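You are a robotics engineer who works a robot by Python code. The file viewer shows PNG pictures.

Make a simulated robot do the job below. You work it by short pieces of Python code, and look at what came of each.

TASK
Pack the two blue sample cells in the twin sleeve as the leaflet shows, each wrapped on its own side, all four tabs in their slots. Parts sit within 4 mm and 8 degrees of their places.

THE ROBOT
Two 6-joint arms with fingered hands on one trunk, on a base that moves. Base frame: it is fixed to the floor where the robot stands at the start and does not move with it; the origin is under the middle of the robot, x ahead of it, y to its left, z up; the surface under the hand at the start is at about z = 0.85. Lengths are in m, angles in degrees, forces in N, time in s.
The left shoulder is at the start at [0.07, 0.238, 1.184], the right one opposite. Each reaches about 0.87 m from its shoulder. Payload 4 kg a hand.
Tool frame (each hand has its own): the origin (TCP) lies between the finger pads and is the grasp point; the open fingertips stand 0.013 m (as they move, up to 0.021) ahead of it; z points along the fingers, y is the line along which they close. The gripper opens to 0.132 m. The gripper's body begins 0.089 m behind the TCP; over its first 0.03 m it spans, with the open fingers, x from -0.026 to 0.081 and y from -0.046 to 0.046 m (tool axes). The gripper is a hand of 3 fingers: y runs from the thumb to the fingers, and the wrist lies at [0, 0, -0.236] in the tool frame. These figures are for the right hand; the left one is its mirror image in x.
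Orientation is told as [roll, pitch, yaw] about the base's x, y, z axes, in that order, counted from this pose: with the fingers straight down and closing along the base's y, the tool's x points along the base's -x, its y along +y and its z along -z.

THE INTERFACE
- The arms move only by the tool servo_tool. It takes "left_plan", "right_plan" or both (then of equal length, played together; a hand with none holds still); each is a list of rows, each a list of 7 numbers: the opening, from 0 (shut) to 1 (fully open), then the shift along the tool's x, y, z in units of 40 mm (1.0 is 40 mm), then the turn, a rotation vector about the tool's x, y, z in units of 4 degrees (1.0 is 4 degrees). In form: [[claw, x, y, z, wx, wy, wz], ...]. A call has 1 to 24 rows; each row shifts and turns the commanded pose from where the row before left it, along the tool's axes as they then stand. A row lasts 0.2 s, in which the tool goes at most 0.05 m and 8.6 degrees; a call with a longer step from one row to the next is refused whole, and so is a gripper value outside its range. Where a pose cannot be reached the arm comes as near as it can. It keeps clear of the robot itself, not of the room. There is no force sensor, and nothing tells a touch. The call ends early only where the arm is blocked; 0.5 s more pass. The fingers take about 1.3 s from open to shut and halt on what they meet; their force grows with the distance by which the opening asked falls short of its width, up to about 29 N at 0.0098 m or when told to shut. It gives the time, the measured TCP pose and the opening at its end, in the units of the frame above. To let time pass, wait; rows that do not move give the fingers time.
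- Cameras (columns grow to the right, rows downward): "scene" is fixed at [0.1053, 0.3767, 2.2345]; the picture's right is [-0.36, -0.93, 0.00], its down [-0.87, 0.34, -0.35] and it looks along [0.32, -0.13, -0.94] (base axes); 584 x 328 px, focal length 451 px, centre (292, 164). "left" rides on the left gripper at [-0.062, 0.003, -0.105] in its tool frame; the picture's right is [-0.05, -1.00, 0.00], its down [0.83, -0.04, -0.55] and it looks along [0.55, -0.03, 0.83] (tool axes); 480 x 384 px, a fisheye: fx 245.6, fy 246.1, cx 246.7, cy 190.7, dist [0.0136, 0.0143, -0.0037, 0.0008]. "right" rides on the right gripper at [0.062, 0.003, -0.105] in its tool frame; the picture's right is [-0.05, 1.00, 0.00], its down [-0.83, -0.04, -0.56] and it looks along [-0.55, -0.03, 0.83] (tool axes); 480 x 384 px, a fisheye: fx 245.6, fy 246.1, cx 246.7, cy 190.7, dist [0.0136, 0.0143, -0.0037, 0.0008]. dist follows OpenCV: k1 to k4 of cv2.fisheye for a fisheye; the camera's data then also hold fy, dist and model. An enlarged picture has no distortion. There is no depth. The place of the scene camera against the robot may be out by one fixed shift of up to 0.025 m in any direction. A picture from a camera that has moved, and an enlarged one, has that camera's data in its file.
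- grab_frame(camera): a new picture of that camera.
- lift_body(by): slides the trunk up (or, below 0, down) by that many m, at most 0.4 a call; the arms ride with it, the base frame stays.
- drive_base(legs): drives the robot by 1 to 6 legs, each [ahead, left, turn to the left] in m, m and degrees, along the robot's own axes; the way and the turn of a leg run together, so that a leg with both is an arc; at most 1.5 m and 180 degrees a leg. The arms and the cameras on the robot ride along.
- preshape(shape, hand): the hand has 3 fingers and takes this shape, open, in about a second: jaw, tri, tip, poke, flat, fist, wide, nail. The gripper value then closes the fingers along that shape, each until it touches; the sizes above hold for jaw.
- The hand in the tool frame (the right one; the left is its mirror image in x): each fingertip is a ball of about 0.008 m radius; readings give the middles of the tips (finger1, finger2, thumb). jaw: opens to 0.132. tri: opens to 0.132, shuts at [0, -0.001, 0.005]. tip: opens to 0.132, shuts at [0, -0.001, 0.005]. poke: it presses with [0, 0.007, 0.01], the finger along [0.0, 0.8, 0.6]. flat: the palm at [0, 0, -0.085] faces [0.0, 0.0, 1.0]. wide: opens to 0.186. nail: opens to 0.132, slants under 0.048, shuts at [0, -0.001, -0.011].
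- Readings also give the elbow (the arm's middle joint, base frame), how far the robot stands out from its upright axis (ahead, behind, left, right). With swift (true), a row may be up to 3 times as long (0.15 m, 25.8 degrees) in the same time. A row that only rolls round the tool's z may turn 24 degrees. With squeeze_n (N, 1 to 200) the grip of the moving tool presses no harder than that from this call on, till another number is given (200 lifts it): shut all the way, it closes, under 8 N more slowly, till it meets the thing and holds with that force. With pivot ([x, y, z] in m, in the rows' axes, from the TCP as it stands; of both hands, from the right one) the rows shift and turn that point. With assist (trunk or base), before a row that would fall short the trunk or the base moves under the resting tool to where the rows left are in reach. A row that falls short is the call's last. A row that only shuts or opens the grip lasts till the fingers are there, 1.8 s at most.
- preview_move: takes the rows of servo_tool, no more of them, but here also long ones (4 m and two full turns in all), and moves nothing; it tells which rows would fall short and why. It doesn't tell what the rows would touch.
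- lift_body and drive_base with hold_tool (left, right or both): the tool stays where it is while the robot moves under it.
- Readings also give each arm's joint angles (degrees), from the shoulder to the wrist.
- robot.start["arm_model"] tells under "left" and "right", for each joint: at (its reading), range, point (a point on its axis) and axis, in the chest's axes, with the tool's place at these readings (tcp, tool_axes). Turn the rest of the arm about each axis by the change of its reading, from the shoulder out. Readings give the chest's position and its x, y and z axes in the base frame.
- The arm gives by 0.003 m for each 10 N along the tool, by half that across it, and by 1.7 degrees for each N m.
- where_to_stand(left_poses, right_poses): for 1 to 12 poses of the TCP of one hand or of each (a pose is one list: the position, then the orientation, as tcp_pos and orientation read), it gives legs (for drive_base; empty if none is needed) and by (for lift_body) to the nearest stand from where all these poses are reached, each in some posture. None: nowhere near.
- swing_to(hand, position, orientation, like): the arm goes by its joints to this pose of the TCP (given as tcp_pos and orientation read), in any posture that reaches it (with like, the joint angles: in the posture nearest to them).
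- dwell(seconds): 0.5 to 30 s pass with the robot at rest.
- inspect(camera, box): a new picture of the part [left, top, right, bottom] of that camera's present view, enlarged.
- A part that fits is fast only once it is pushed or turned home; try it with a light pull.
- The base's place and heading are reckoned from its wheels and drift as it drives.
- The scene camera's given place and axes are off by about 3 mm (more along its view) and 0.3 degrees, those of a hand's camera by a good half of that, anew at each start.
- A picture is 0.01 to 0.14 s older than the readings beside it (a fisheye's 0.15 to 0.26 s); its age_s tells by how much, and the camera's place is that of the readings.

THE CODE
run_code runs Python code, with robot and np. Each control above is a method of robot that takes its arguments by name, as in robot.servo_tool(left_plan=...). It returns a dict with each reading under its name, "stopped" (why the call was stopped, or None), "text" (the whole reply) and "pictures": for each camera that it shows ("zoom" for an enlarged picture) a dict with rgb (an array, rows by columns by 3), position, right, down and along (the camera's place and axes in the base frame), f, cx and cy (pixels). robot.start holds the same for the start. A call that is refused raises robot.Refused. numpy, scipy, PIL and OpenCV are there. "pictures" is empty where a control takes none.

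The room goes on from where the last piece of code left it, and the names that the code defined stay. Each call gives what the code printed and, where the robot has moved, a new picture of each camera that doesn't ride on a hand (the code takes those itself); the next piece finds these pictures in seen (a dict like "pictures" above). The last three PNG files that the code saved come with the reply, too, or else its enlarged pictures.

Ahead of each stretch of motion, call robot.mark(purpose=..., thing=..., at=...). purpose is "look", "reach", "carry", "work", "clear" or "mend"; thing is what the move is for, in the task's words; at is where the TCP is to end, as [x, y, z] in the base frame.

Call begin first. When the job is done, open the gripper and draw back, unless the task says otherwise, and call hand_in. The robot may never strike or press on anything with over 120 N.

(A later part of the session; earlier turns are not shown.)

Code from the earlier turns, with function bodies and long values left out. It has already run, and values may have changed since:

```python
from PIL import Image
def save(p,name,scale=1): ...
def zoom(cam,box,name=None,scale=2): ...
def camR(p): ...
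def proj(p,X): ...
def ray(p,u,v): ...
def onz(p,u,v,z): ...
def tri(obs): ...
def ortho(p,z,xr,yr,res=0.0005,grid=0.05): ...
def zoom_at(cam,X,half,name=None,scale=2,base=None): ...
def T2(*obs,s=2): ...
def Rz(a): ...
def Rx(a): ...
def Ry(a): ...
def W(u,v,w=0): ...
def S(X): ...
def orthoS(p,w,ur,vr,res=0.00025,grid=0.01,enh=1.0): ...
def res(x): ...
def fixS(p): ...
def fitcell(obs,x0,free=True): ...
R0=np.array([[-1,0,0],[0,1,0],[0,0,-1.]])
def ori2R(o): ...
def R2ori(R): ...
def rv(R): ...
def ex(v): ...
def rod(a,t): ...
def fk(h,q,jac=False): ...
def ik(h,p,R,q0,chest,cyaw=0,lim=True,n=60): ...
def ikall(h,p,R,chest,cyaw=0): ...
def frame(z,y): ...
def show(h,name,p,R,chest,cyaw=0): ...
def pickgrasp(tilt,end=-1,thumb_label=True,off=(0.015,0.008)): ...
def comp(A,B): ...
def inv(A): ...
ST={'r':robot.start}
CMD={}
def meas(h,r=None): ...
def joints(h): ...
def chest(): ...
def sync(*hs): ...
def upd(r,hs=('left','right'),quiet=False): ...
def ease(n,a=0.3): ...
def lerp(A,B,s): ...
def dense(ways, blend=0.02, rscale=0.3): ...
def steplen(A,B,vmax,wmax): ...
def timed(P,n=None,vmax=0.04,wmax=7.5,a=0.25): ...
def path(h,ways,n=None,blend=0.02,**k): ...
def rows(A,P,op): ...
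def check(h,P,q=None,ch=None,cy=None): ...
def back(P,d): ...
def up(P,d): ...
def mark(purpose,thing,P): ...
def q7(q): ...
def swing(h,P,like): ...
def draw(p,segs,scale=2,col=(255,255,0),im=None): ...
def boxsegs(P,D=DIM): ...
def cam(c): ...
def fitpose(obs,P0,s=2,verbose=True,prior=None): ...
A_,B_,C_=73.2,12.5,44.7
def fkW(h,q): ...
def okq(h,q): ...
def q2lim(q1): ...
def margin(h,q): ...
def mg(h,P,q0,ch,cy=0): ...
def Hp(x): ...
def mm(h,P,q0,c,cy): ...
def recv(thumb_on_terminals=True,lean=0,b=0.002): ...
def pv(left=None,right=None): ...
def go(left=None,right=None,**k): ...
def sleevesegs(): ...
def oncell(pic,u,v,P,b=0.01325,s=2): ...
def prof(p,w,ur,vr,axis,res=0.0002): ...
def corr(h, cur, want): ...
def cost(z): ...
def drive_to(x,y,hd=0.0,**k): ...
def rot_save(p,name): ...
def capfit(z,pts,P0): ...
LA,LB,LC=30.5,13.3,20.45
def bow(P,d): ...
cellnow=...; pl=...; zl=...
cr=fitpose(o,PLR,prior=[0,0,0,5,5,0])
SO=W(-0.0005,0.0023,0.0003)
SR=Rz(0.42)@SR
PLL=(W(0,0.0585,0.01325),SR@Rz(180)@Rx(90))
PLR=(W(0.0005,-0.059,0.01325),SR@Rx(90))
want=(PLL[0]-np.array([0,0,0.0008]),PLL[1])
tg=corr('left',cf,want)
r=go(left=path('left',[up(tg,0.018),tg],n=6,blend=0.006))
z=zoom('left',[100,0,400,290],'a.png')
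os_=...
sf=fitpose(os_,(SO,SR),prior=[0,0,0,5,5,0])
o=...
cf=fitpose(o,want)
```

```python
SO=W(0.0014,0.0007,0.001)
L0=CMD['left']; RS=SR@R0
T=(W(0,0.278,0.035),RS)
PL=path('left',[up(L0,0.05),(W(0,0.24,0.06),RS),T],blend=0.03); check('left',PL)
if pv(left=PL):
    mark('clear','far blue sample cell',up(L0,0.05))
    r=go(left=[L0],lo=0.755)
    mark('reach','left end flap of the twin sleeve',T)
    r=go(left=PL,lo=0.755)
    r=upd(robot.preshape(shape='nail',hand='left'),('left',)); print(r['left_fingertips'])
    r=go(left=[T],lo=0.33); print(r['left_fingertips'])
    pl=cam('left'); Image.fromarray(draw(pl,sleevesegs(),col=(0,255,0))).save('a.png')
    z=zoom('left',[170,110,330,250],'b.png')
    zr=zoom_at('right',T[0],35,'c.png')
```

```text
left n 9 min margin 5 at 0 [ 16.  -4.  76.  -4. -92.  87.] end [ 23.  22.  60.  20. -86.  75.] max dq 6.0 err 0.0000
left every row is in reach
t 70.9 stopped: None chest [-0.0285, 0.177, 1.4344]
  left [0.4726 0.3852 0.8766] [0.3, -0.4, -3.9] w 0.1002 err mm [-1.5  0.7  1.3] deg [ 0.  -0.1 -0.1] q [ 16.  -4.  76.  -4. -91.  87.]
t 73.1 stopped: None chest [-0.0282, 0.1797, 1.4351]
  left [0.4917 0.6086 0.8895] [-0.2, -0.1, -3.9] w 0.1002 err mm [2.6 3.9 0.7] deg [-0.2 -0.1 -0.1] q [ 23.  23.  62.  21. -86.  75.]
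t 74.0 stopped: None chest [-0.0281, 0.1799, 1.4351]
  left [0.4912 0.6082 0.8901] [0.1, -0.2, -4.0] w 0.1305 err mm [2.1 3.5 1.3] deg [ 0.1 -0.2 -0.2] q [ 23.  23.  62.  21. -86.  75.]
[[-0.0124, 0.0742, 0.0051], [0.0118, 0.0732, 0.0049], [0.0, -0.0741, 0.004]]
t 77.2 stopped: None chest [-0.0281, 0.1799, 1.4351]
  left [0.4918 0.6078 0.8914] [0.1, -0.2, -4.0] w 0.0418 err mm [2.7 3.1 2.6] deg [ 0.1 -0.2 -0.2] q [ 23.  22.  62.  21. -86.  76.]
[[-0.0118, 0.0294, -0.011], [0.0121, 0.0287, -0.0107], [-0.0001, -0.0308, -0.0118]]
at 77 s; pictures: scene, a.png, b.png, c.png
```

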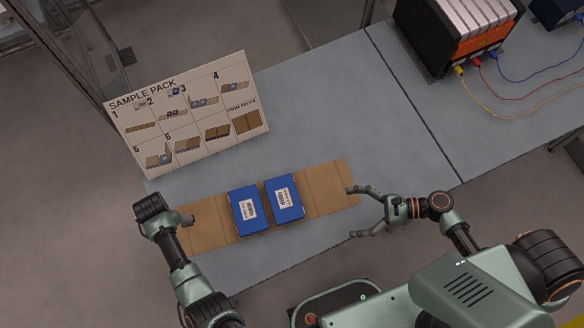

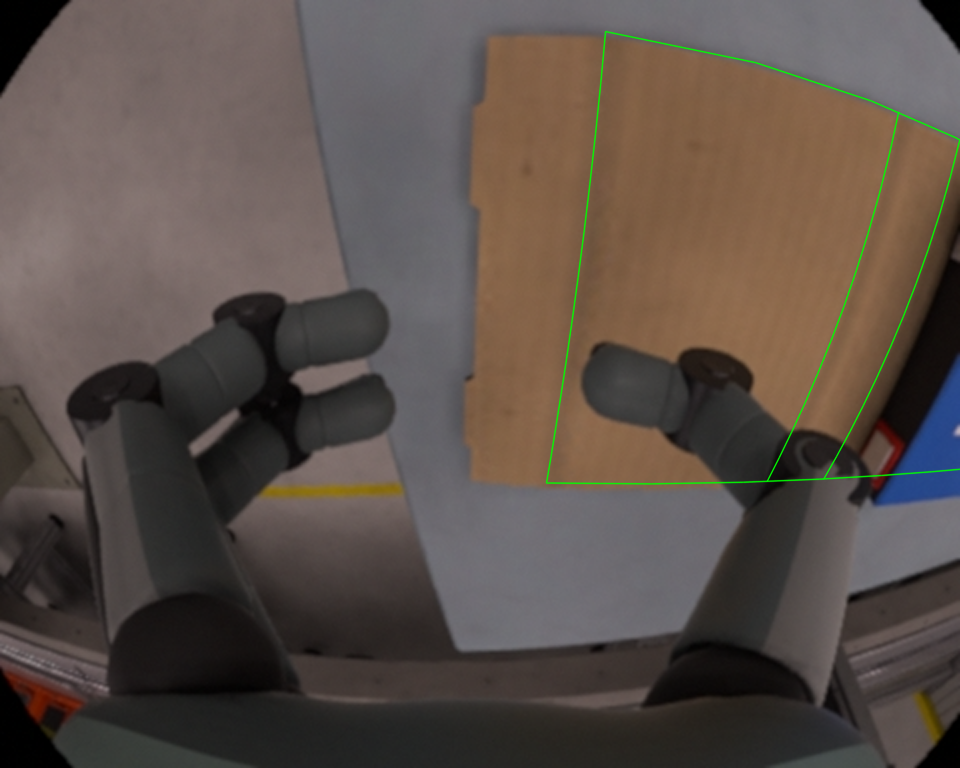

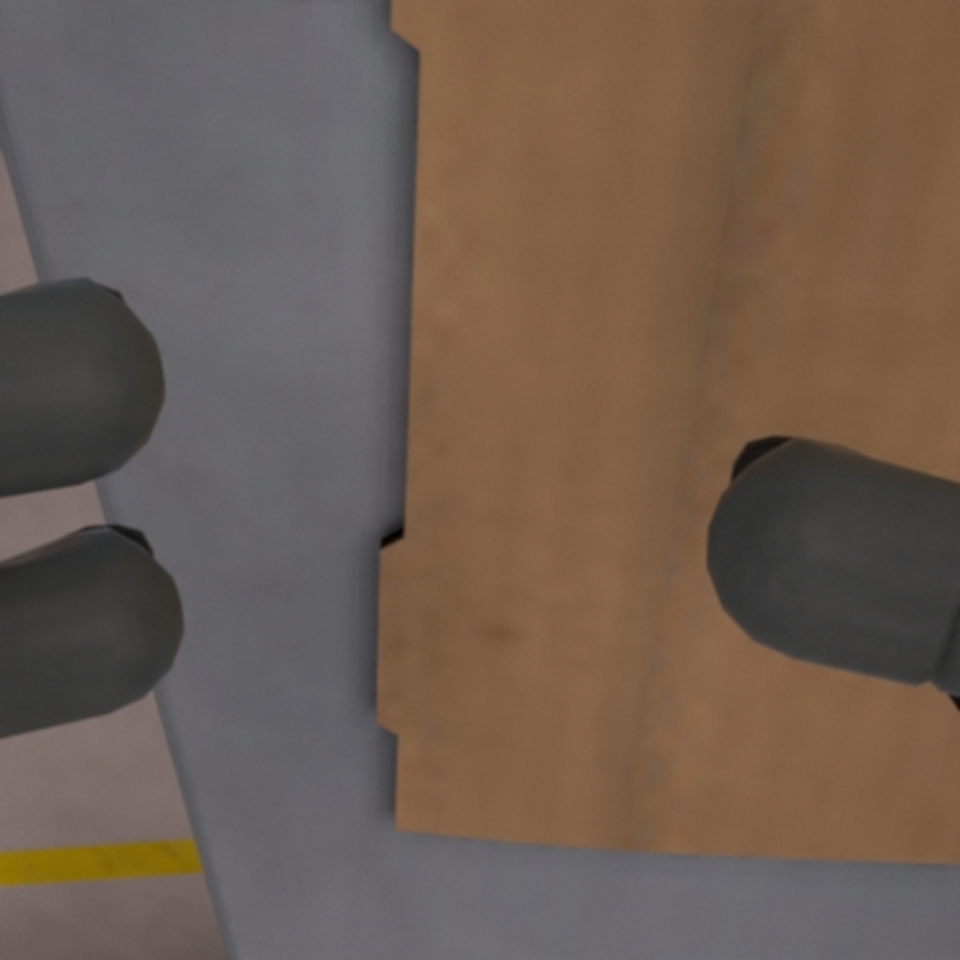

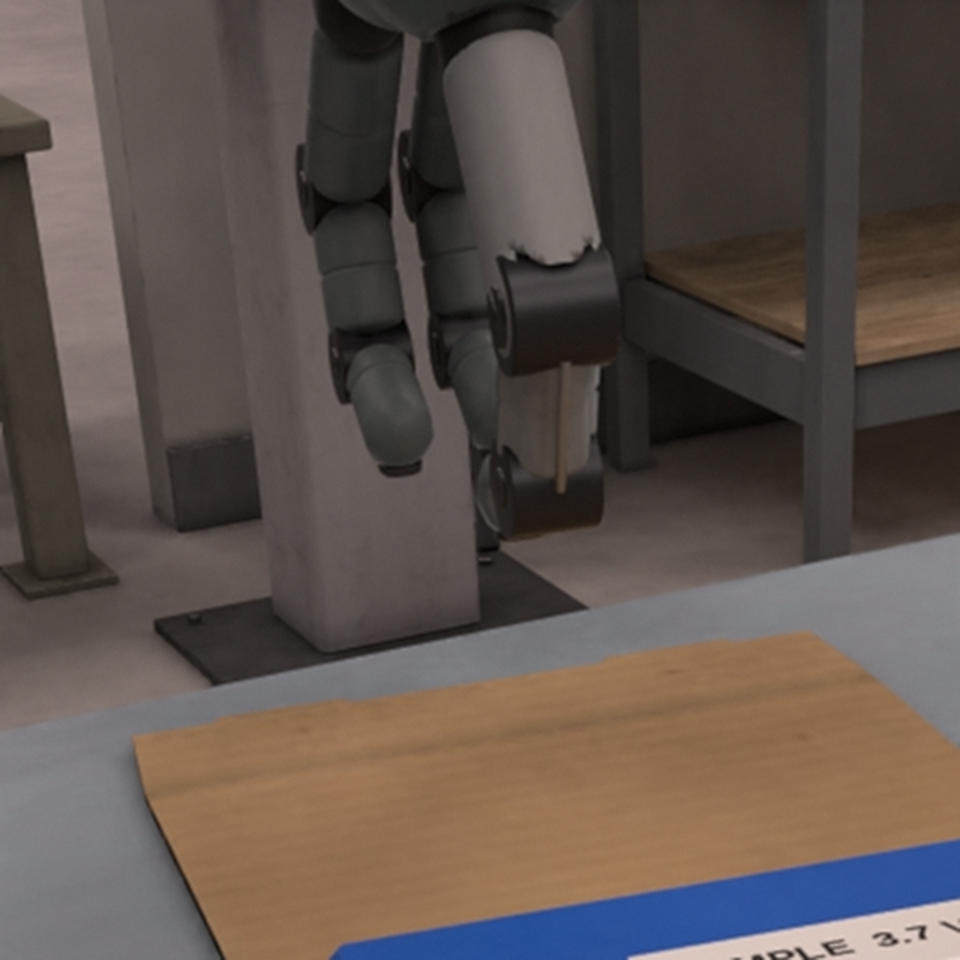

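```python
z2=zoom('left',[215,0,325,120],'a.png')
z3=zoom('left',[130,130,210,230],'b.png')
z4=zoom_at('right',meas('left')[0]+meas('left')[1]@np.array([0.012,0.03,-0.01]),10,'c.png')
o=[(z,419,50,(29,287.3,0)),(z,404,537,(-29,287.3,0)),(z,398,735,(-61.2,287.3,0)),(z,396,829,(-79.3,287.3,0))]
for p_,u,v,X in o: print(S(onz(p_,u/2,v/2,SO[2]))*1000)
```

```text
[ 27.0575 284.5331   0.    ]
[-31.7432 284.3141   0.    ]
[-64.3588 284.179    0.    ]
[-82.3678 283.9815   0.    ]
at 77 s; pictures: a.png, b.png, c.png
```

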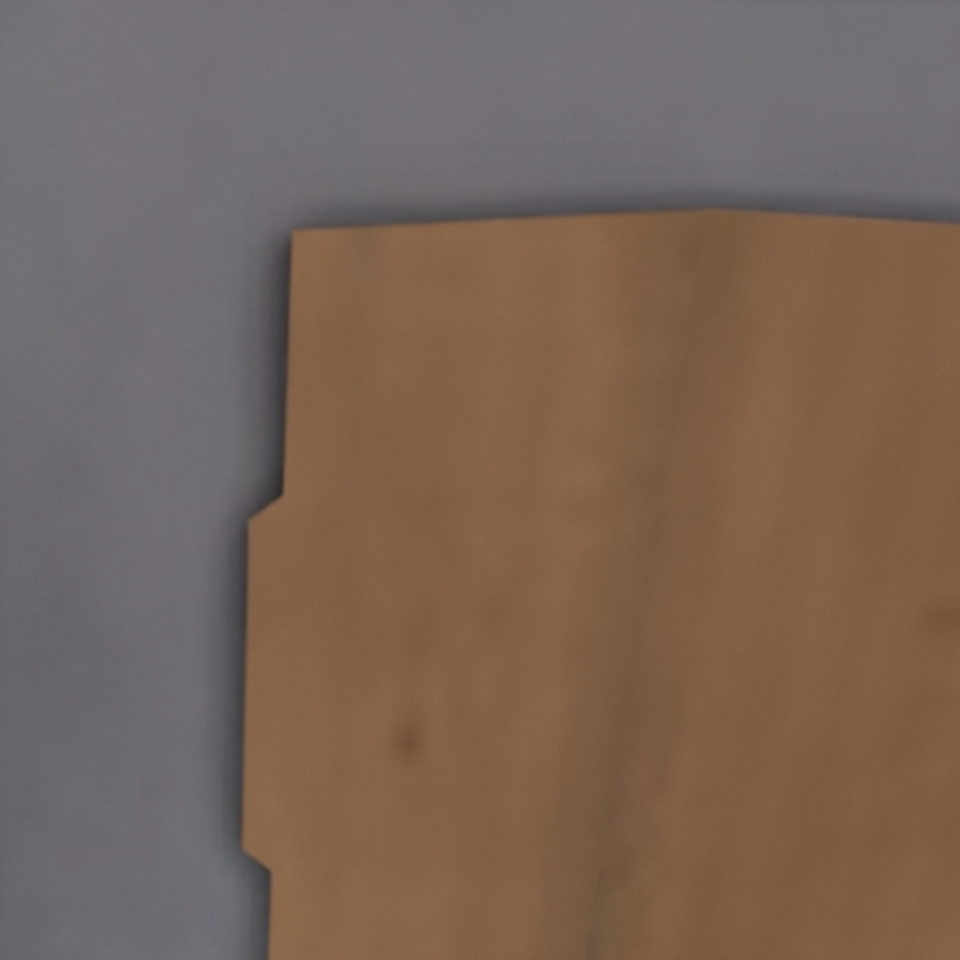

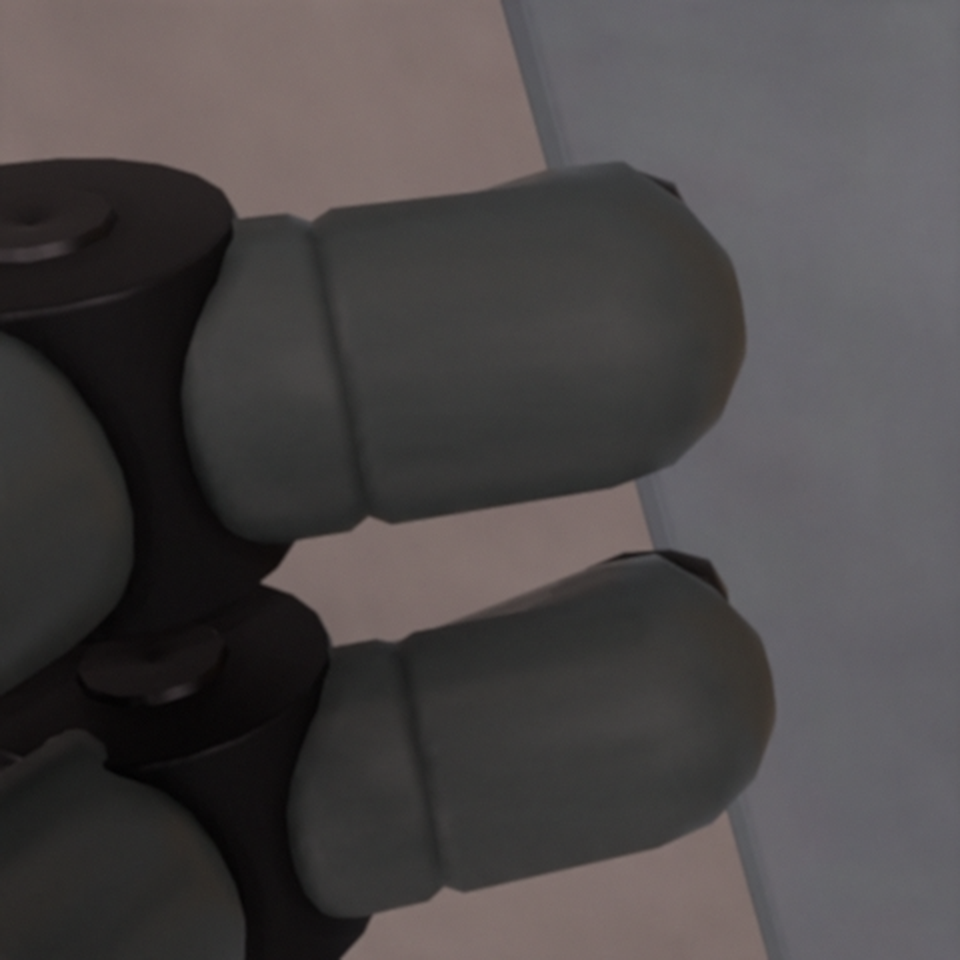

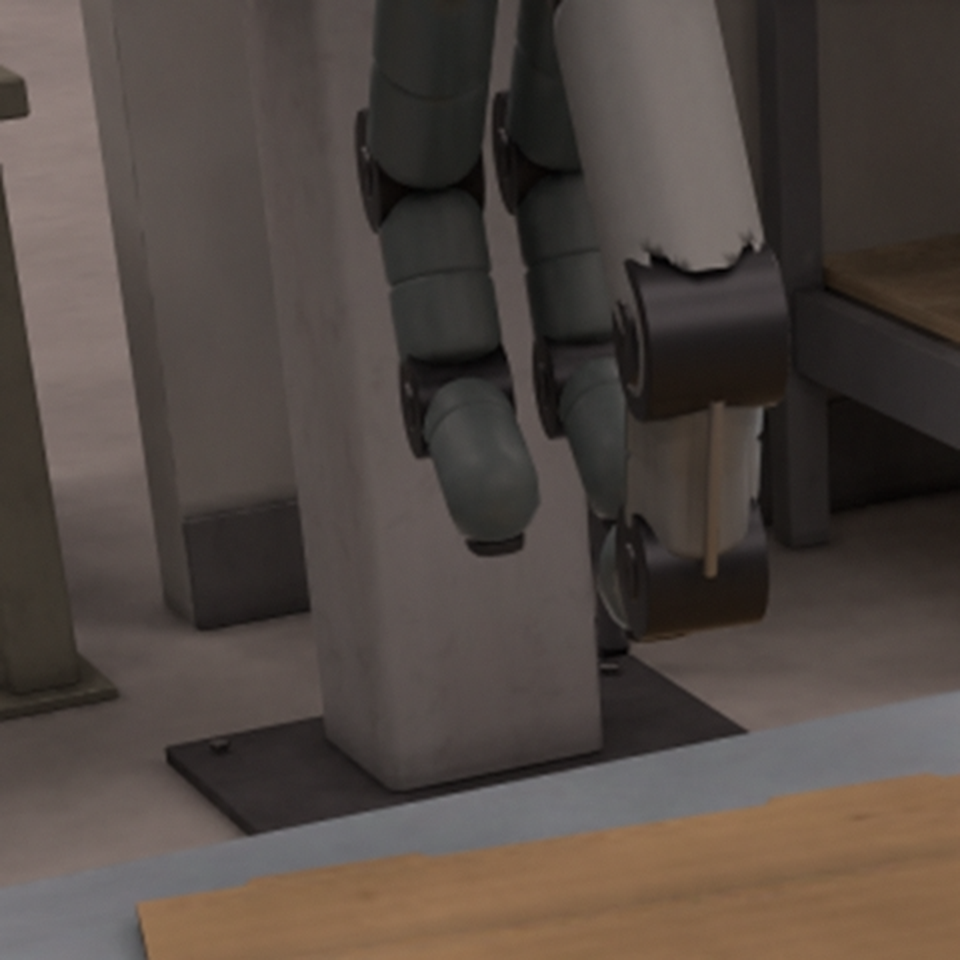

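```python
o+=[(z2,292,231,(79.3,287.3,0)),(z2,283,495,(61.2,287.3,0)),(z2,271,872,(29,287.3,0)),(z2,711,208,(82.3,253.2,0))]
def fitsleeve(o,ref,prior=(0,0,0,5,5,0)):
    # fit about a local reference point (mm), return the sleeve frame
    ref=np.array(ref,float); P=fitpose([(p,u,v,np.array(X)-ref) for p,u,v,X in o],(W(*(ref/1000)),SR),prior=list(prior))
    return P[0]-P[1]@ref/1000,P[1]
sf=fitsleeve(o,(0,287,0)); fitsleeve(o,(0,287,0),(0,0,0,1,0,0))
print(sf[0],SO)
print(onz(z,405/2,527/2,sf[0][2]-0.003)-onz(z,404/2,537/2,sf[0][2]))
for dz in (0.002,0.0025,0.003,0.0035): print(dz,proj(z,onz(z,404/2,537/2,sf[0][2])-[0,0,dz])*2)
print(ST['r']['chest axes'])
```

```text
shift [-2.1  -2.78  1.13  0.    0.01  0.26] res [0.2 0.1 0.2 0.1 0.2 0.1 0.1 0.4]
shift [-2.08 -2.8   0.82  0.02  0.42  0.25] res [0.1 0.2 0.1 0.2 0.2 0.1 0.1 0.2]
[0.4702 0.3244 0.8549] [0.4709 0.3273 0.8538]
[-0.0005 -0.     -0.003 ]
0.002 [404.5468 528.1854]
0.0025 [404.6773 526.0225]
0.003 [404.8071 523.87  ]
0.0035 [404.9363 521.728 ]
[[1.0, 0.0024, -0.0017], [-0.0024, 1.0, -0.0005], [0.0017, 0.0005, 1.0]]
at 77 s; pictures: none, as the robot has not moved
```

```python
SO,SR=sf; SO=SO-np.array([0,0,0.0002])
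def rebase(h):
    # take the measured pose as the commanded one: later rows are relative to it
    CMD[h]=meas(h)
rebase('left')
def toolat(pt_tool,X,R): return X-R@np.array(pt_tool),R
FT=np.array([0,0.029,-0.0108])
def nailpose(v,w,tilt,u=0,sg=1): return toolat(FT,W(u,sg*v,w),SR@Rx(-sg*tilt)@(np.eye(3) if sg>0 else Rz(180))@R0)
T=nailpose(0.2995,-0.0025+0.0095,10)
P=path('left',[T],n=7)
mark('reach','left end flap of the twin sleeve',T)
if pv(left=P):
    r=go(left=P); print(r['left_fingertips'])
    z=zoom('left',[150,110,310,250],'a.png')
    zr=zoom_at('right',W(0,0.29,0),14,'b.png')
```

```text
left every row is in reach
t 79.1 stopped: None chest [-0.0283, 0.1799, 1.4351]
  left [0.4839 0.5907 0.8534] [-9.9, 0.1, -3.3] w 0.0418 err mm [-2.6 -2.3 -2.7] deg [0.1 0.1 0.2] q [ 27.  23.  48.  30. -81.  69.]
[[-0.0118, 0.0294, -0.011], [0.0131, 0.0292, -0.0112], [-0.0001, -0.0308, -0.0118]]
at 79 s; pictures: scene, a.png, b.png
```

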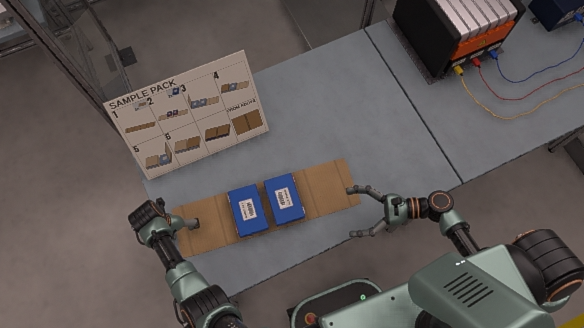

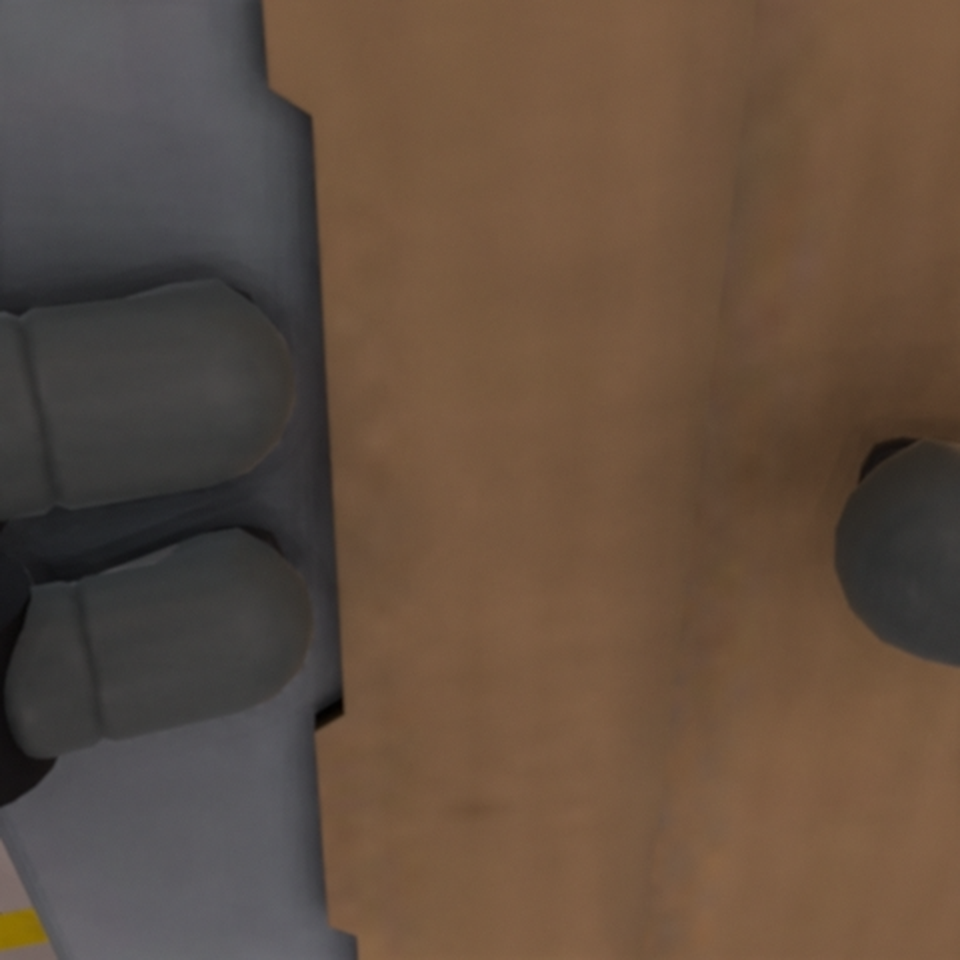

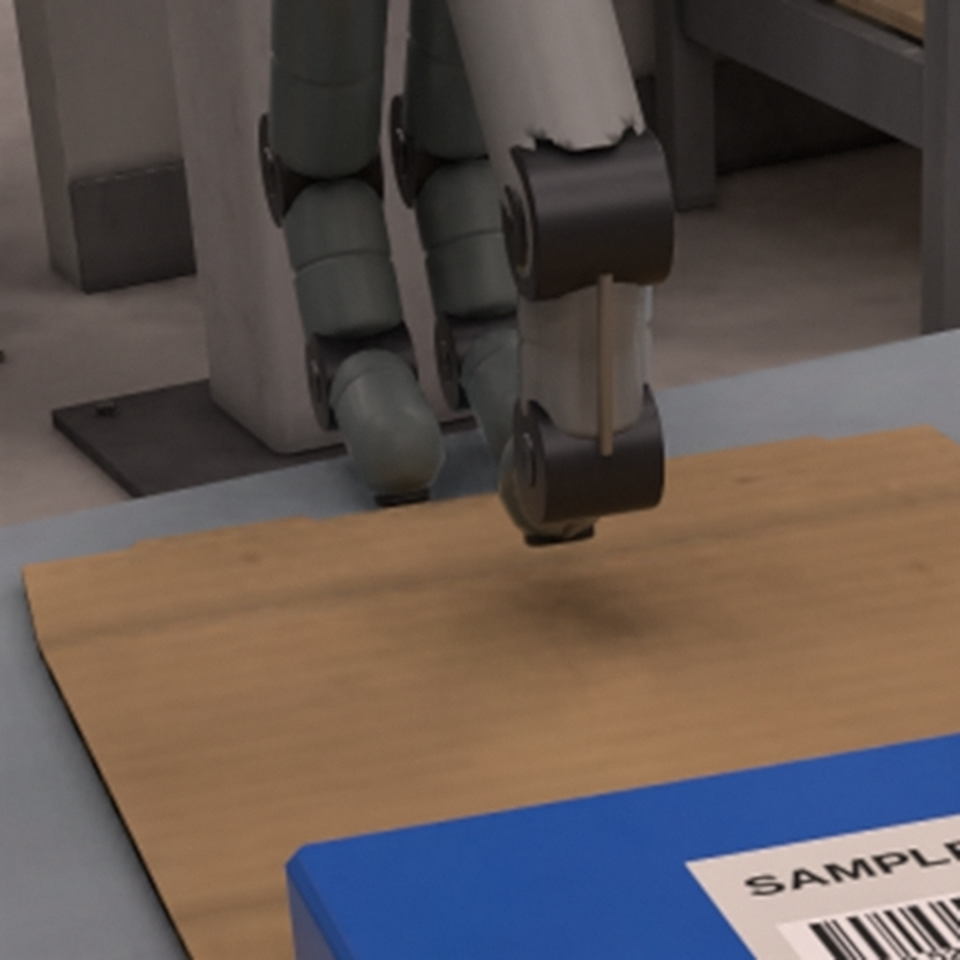

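```python
z2=zoom('left',[190,0,330,130],'a.png'); z3=zoom('left',[200,200,340,290],'b.png')
o=[(z,312,116,(29,287.3,0)),(z,343,712,(-29,287.3,0)),(z,357,937,(-61.2,287.3,0))]
sf=fitsleeve(o,(0,287,0),(0,0,0,5,5,1))
def tipsS(h,F=None):
    F=F or (SO,SR); p,R=meas(h); return np.array([(p+R@np.array(t)-F[0])@F[1]*1000 for t in ST['r'][h+'_fingertips']])
print(tipsS('left',sf))
```

```text
shift [ 0.86  2.23 -0.39  0.    0.   -0.14] res [0.1 0.2 0.1]
[[  8.469  295.2475   4.8141]
 [-16.4293 294.9436   5.0829]
 [ -2.8785 236.0165  15.972 ]]
at 79 s; pictures: a.png, b.png
```

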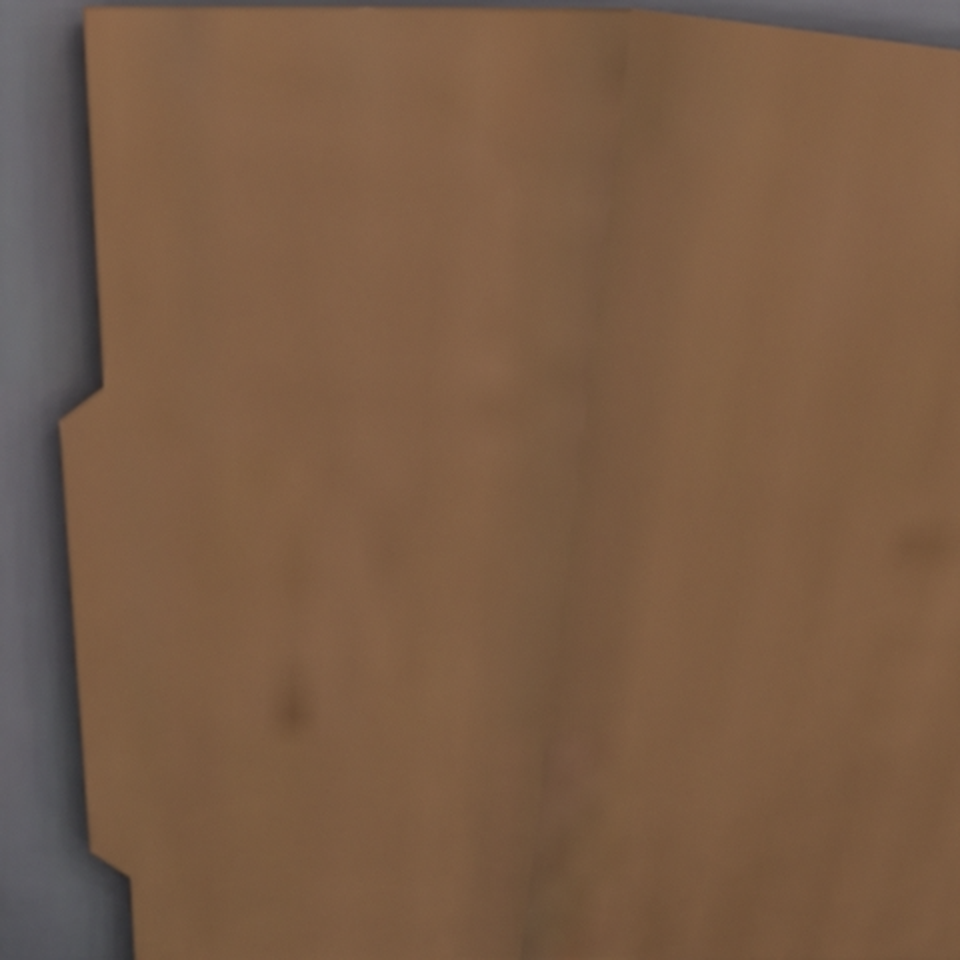

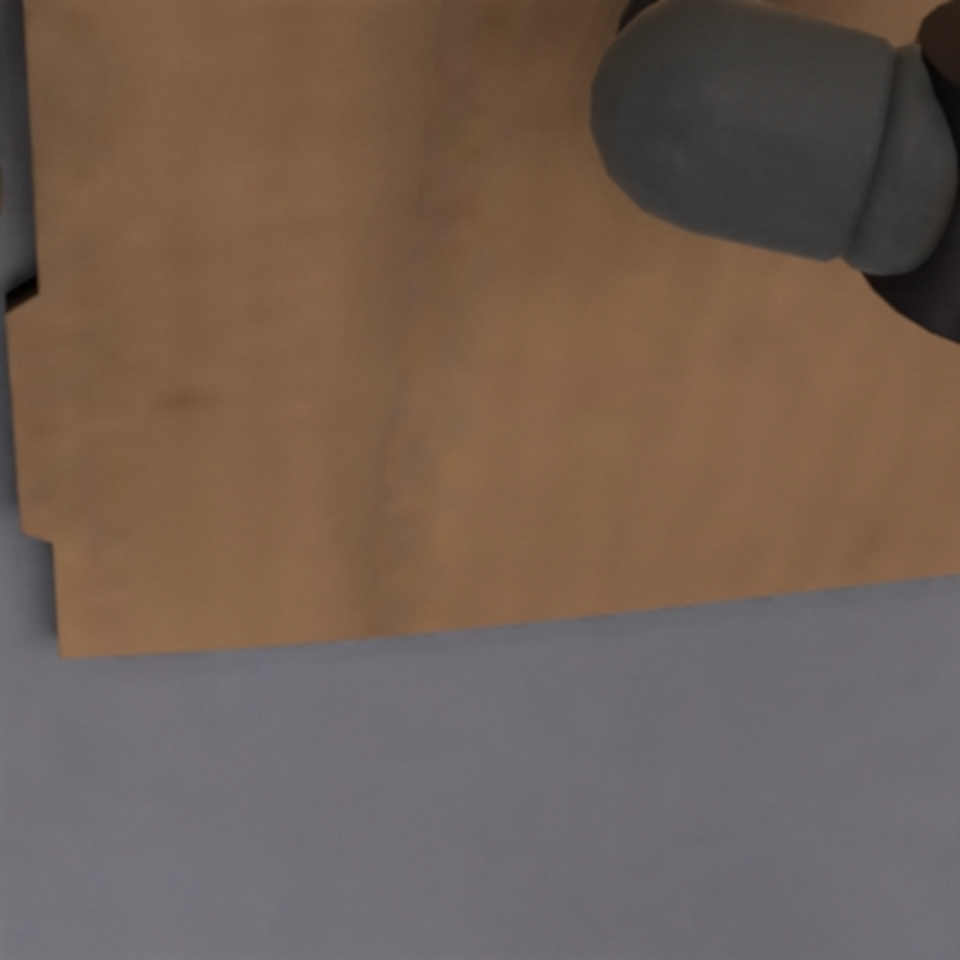

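```python
def ballsegs(X,rad,pic):
    d=X-pic['position']; d/=np.linalg.norm(d); a=np.cross(d,[0.3,0.5,0.8]); a/=np.linalg.norm(a); b=np.cross(d,a)
    t=np.linspace(0,2*np.pi,25); P=[X+rad*(a*np.cos(x)+b*np.sin(x)) for x in t]; return list(zip(P[:-1],P[1:]))
def tipsW(h):
    p,R=meas(h); return [p+R@np.array(t) for t in ST['r'][h+'_fingertips']]
def tipsegs(h,pic): return sum([ballsegs(X,rad,pic) for X,rad in zip(tipsW(h),(0.008,0.008,0.009))],[])
z5=zoom('left',[165,125,335,235])
Image.fromarray(draw(z5,tipsegs('left',z5))).save('a.png')
Image.fromarray(draw(zr,tipsegs('left',zr)+[(W(-.0793,.2873),W(.0793,.2873))])).save('b.png')
p,R=meas('left'); print((z5['position']-p)@R, camR(z5)@R)
o+=[(z2,85,8,(79.3,287.3,0)),(z2,103,386,(61.2,287.3,0)),(z3,61,657,(-79.3,287.3,0)),(z3,52,542,(-61.2,287.3,0))]
sf=fitsleeve(o,(0,287,0),(0,0,0,5,5,0)); print(tipsS('left',sf))
```

```text
[-0.0627  0.0034 -0.1067] [[-0.0489 -0.9989 -0.0006]
 [ 0.831  -0.0404 -0.5547]
 [ 0.5541 -0.0277  0.832 ]]
shift [ 0.65  2.15 -0.72  0.    0.   -0.24] res [0.  0.2 0.3 0.1 0.1 0.2 0.1]
[[  8.6525 295.352    5.1538]
 [-16.2452 295.0023   5.4222]
 [ -2.586  236.1002  16.3115]]
at 79 s; pictures: a.png, b.png
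```

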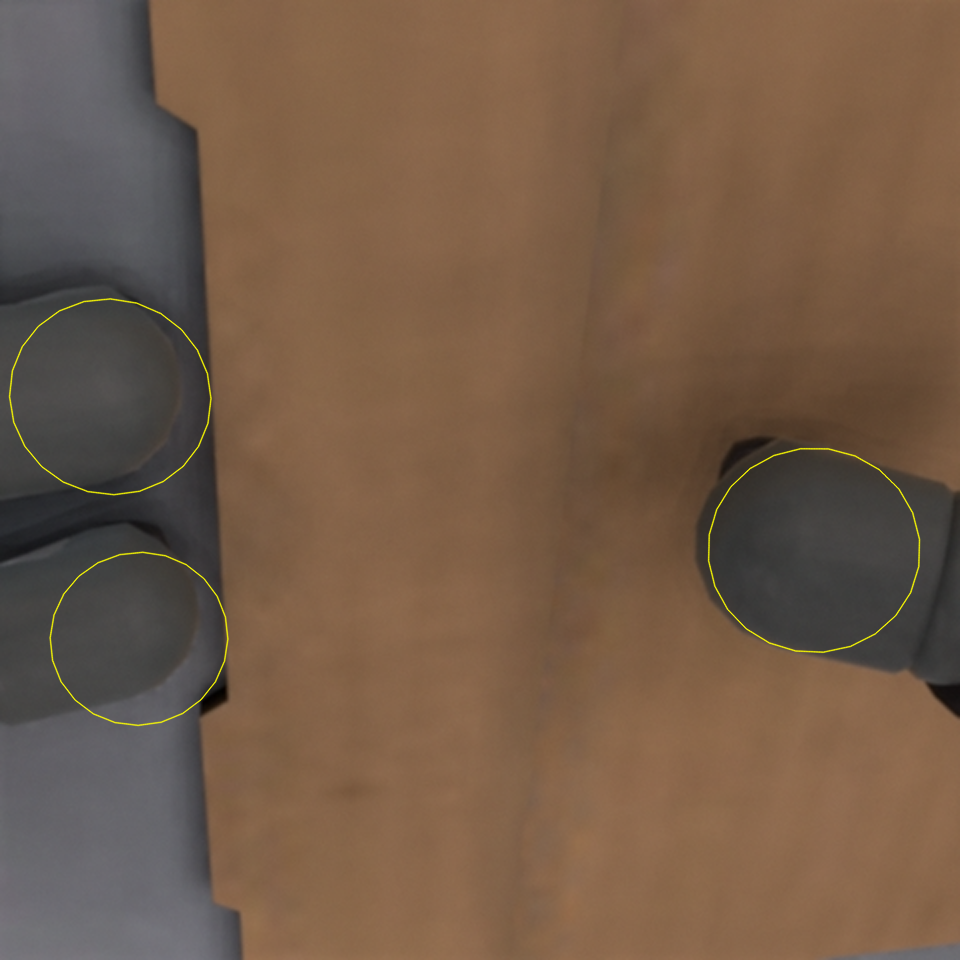

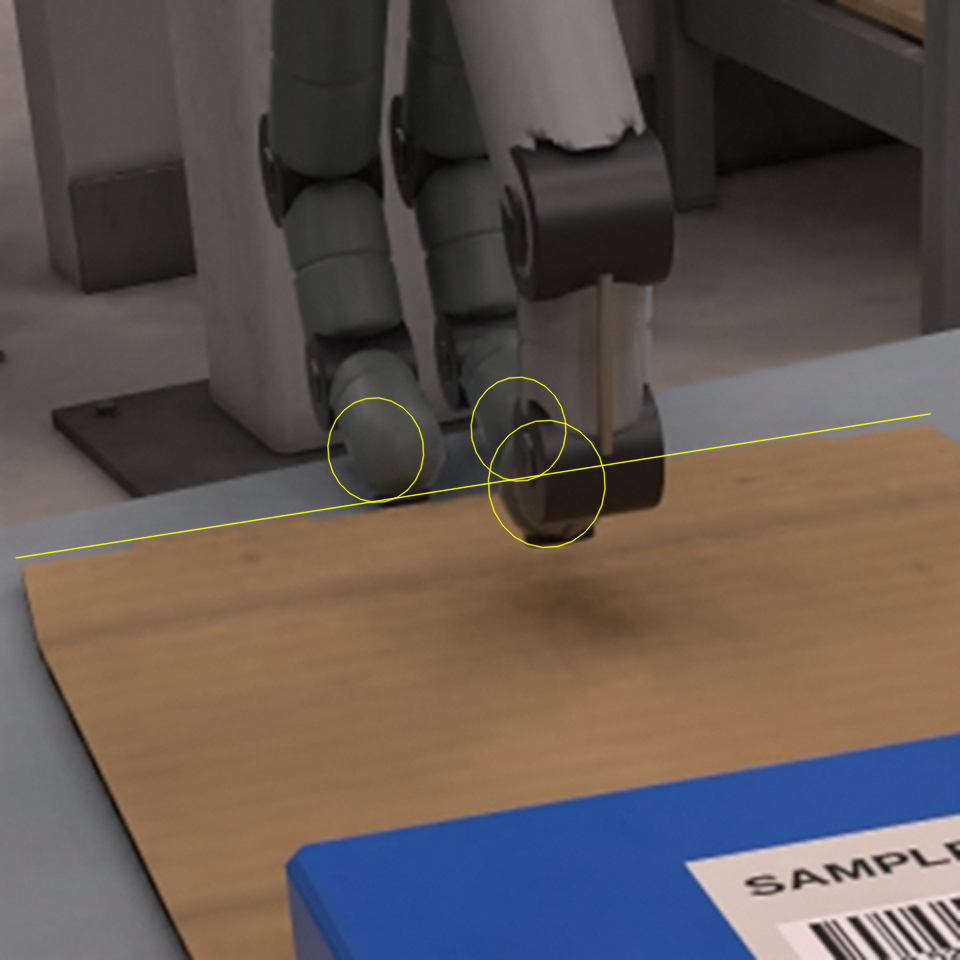

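```python
def shiftS(P,u=0,v=0,w=0): return P[0]+SR@np.array([u,v,w])/1000,P[1]
A=shiftS(CMD['left'],u=2,w=-1.6)
P=[A,shiftS(A,v=-1.5),shiftS(A,v=-4),shiftS(A,v=-6.3),shiftS(A,v=-7.5)]
mark('work','left end flap of the twin sleeve',P[-1])
r=go(left=P); print(r['left_fingertips'])
z=zoom('left',[150,110,310,250],'a.png')
zr=zoom_at('right',W(0,0.29,0),14,'b.png')
o=[(z,312,116,(29,287.3,0))]
```

```text
t 80.6 stopped: None chest [-0.0268, 0.1794, 1.4353]
  left [0.4867 0.5865 0.8531] [-10.2, 0.2, -3.4] w 0.0427 err mm [-1.4  1.1 -1.4] deg [-0.2  0.2  0.1] q [ 27.  22.  48.  30. -81.  70.]
[[-0.0125, 0.0313, -0.011], [0.0129, 0.0311, -0.0118], [-0.0001, -0.0308, -0.0118]]
at 81 s; pictures: scene, a.png, b.png
```

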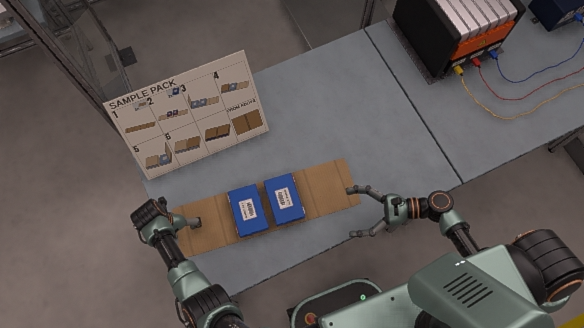

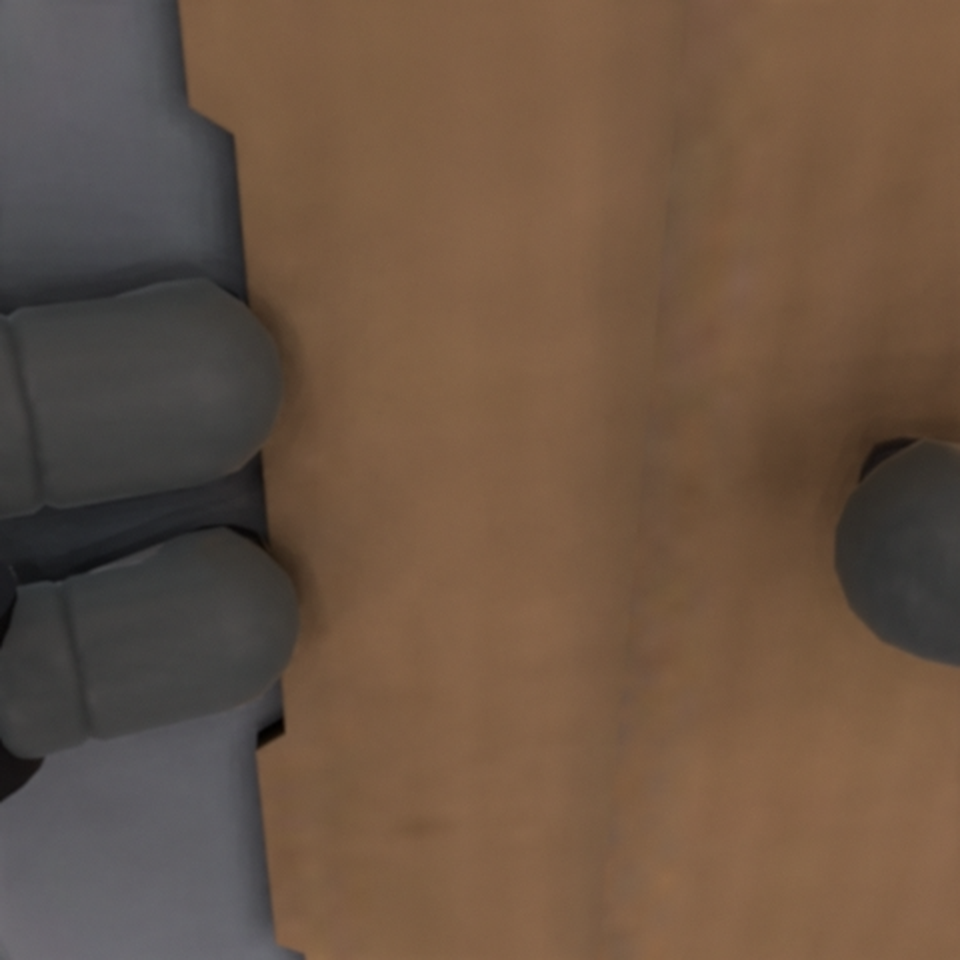

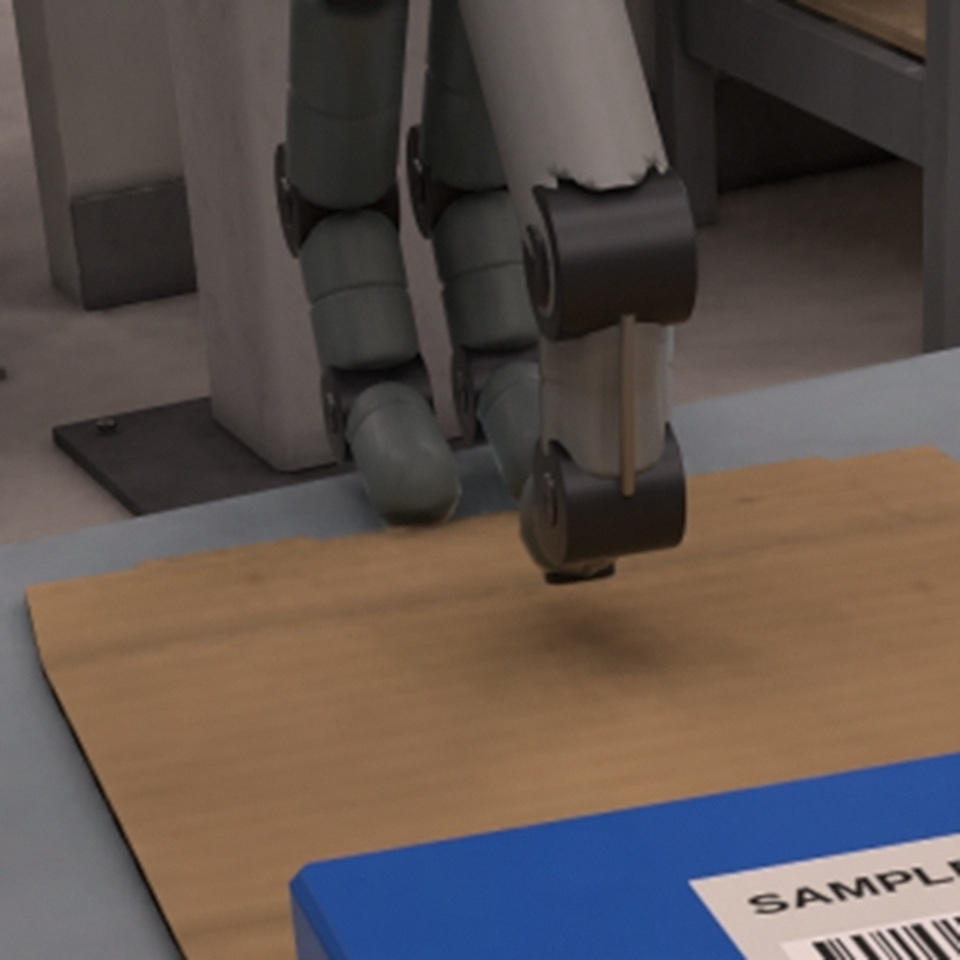

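```python
za=zoom('left',[175,140,220,215],'a.png')
o=[(z,234,134,(29,287.3,0)),(z,284,733,(-29,287.3,0)),(z,304,953,(-61.2,287.3,0))]
sf2=fitsleeve(o,(0,287,0),(0,0,0,5,5,0)); print(tipsS('left',sf2))
print((z['position']-sf2[0])@sf2[1]*1000,(z2['position']-sf[0])@sf[1]*1000)
zs=zoom_at('scene',W(0,0.2,0),50,'b.png')
Image.fromarray(draw(fixS(zs),sleevesegs())).save('b.png')
```

```text
shift [ 1.04  2.04 -1.3  -0.   -0.   -0.38] res [0.  0.1 0.1]
[[ 12.065  293.3366   4.9042]
 [-13.3309 293.0749   5.8103]
 [  0.2001 232.2616  16.7313]]
[ 61.0251 281.3619 102.175 ] [ 59.7424 286.54   103.8064]
at 81 s; pictures: a.png, b.png
```

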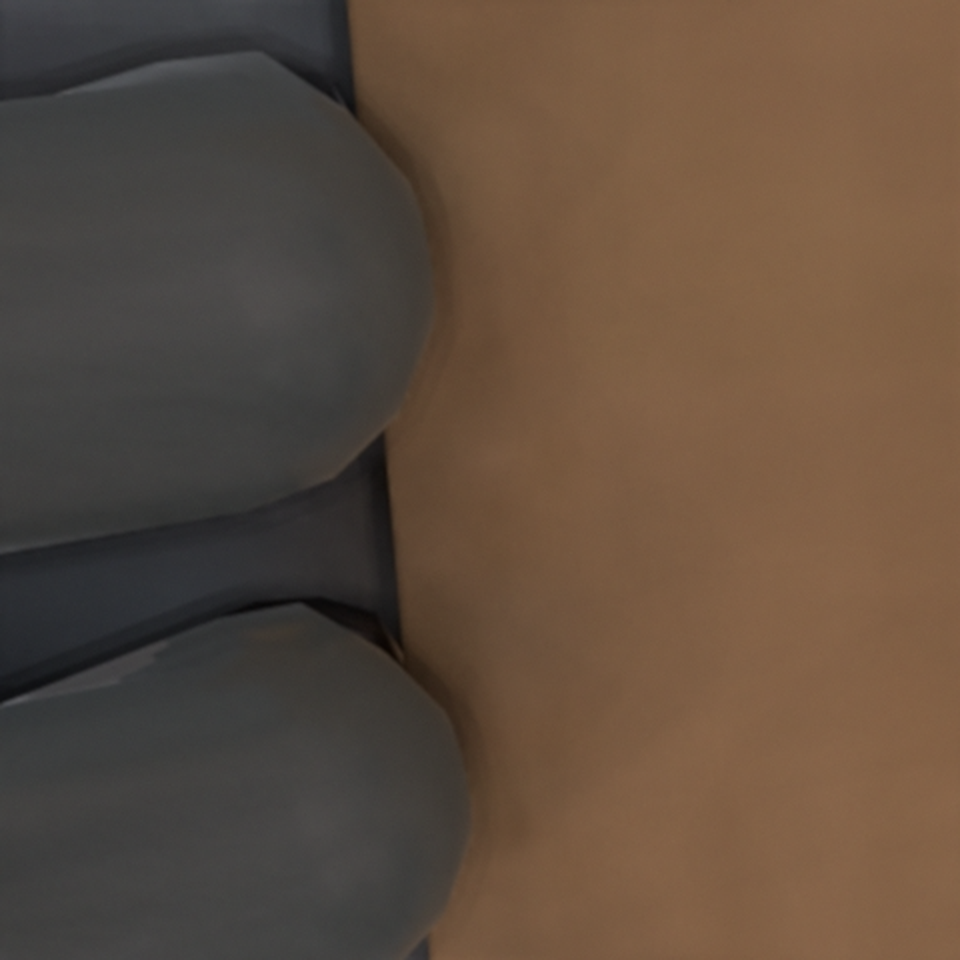

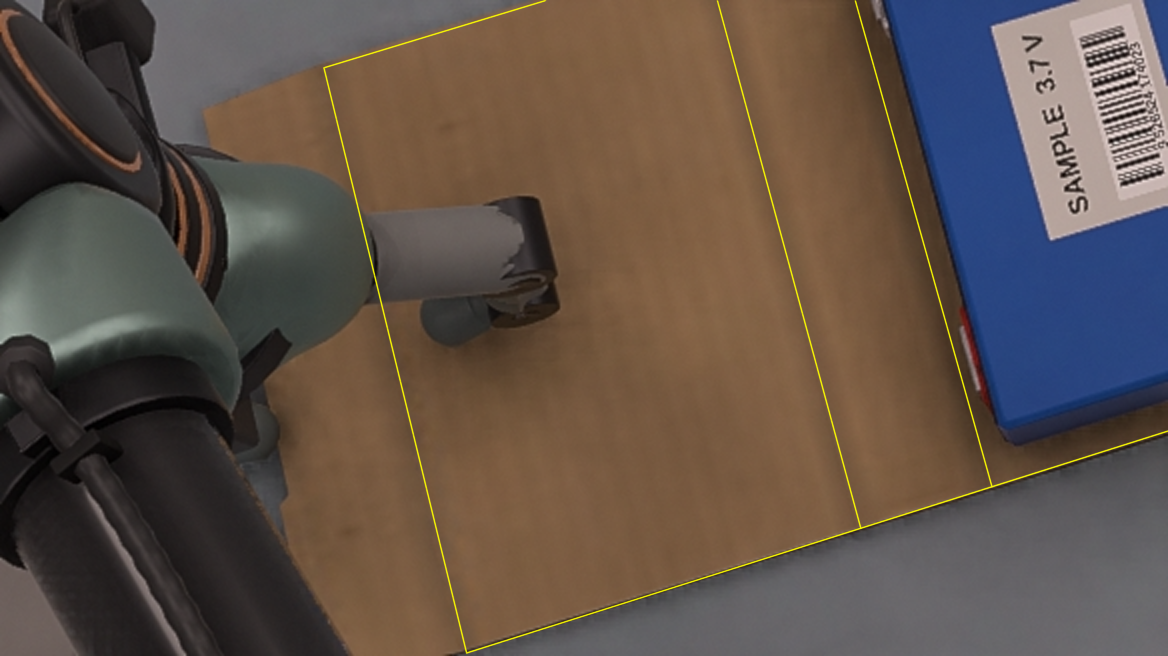

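```python
SO=sf2[0]+np.array([0,0,0.0]); SR=sf2[1]
NB=CMD['left']; NE=W(0,0.2873,-0.00125); H1=W(0,0.112,-0.00125); UA=SR[:,0]
def arcpose(phi,rot,dr=0):
    # the edge point goes round crease 1 by phi; the hand turns by rot about that point
    E=H1+ex(UA*np.radians(phi))@((NE-H1)*(1+dr/0.1753)); Rr=ex(UA*np.radians(rot))
    return E+Rr@(NB[0]-NE),Rr@NB[1]
P=[arcpose(a,a) for a in (0.6,1.8,3.3,5)]
mark('work','left wing of the twin sleeve',P[-1])
r=go(left=P); print(r['left_fingertips'])
z=zoom('left',[150,110,310,250],'a.png')
zr=zoom_at('right',W(0,0.25,0),28,'b.png')
```

```text
t 81.8 stopped: None chest [-0.0267, 0.1793, 1.4352]
  left [0.4858 0.5858 0.8652] [-5.3, 0.1, -3.2] w 0.0425 err mm [-2.2  1.2 -2.2] deg [-0.3  0.1  0.3] q [ 24.  21.  57.  25. -84.  74.]
[[-0.0121, 0.0295, -0.01], [0.0121, 0.03, -0.0097], [-0.0001, -0.0308, -0.0118]]
at 82 s; pictures: scene, a.png, b.png
```

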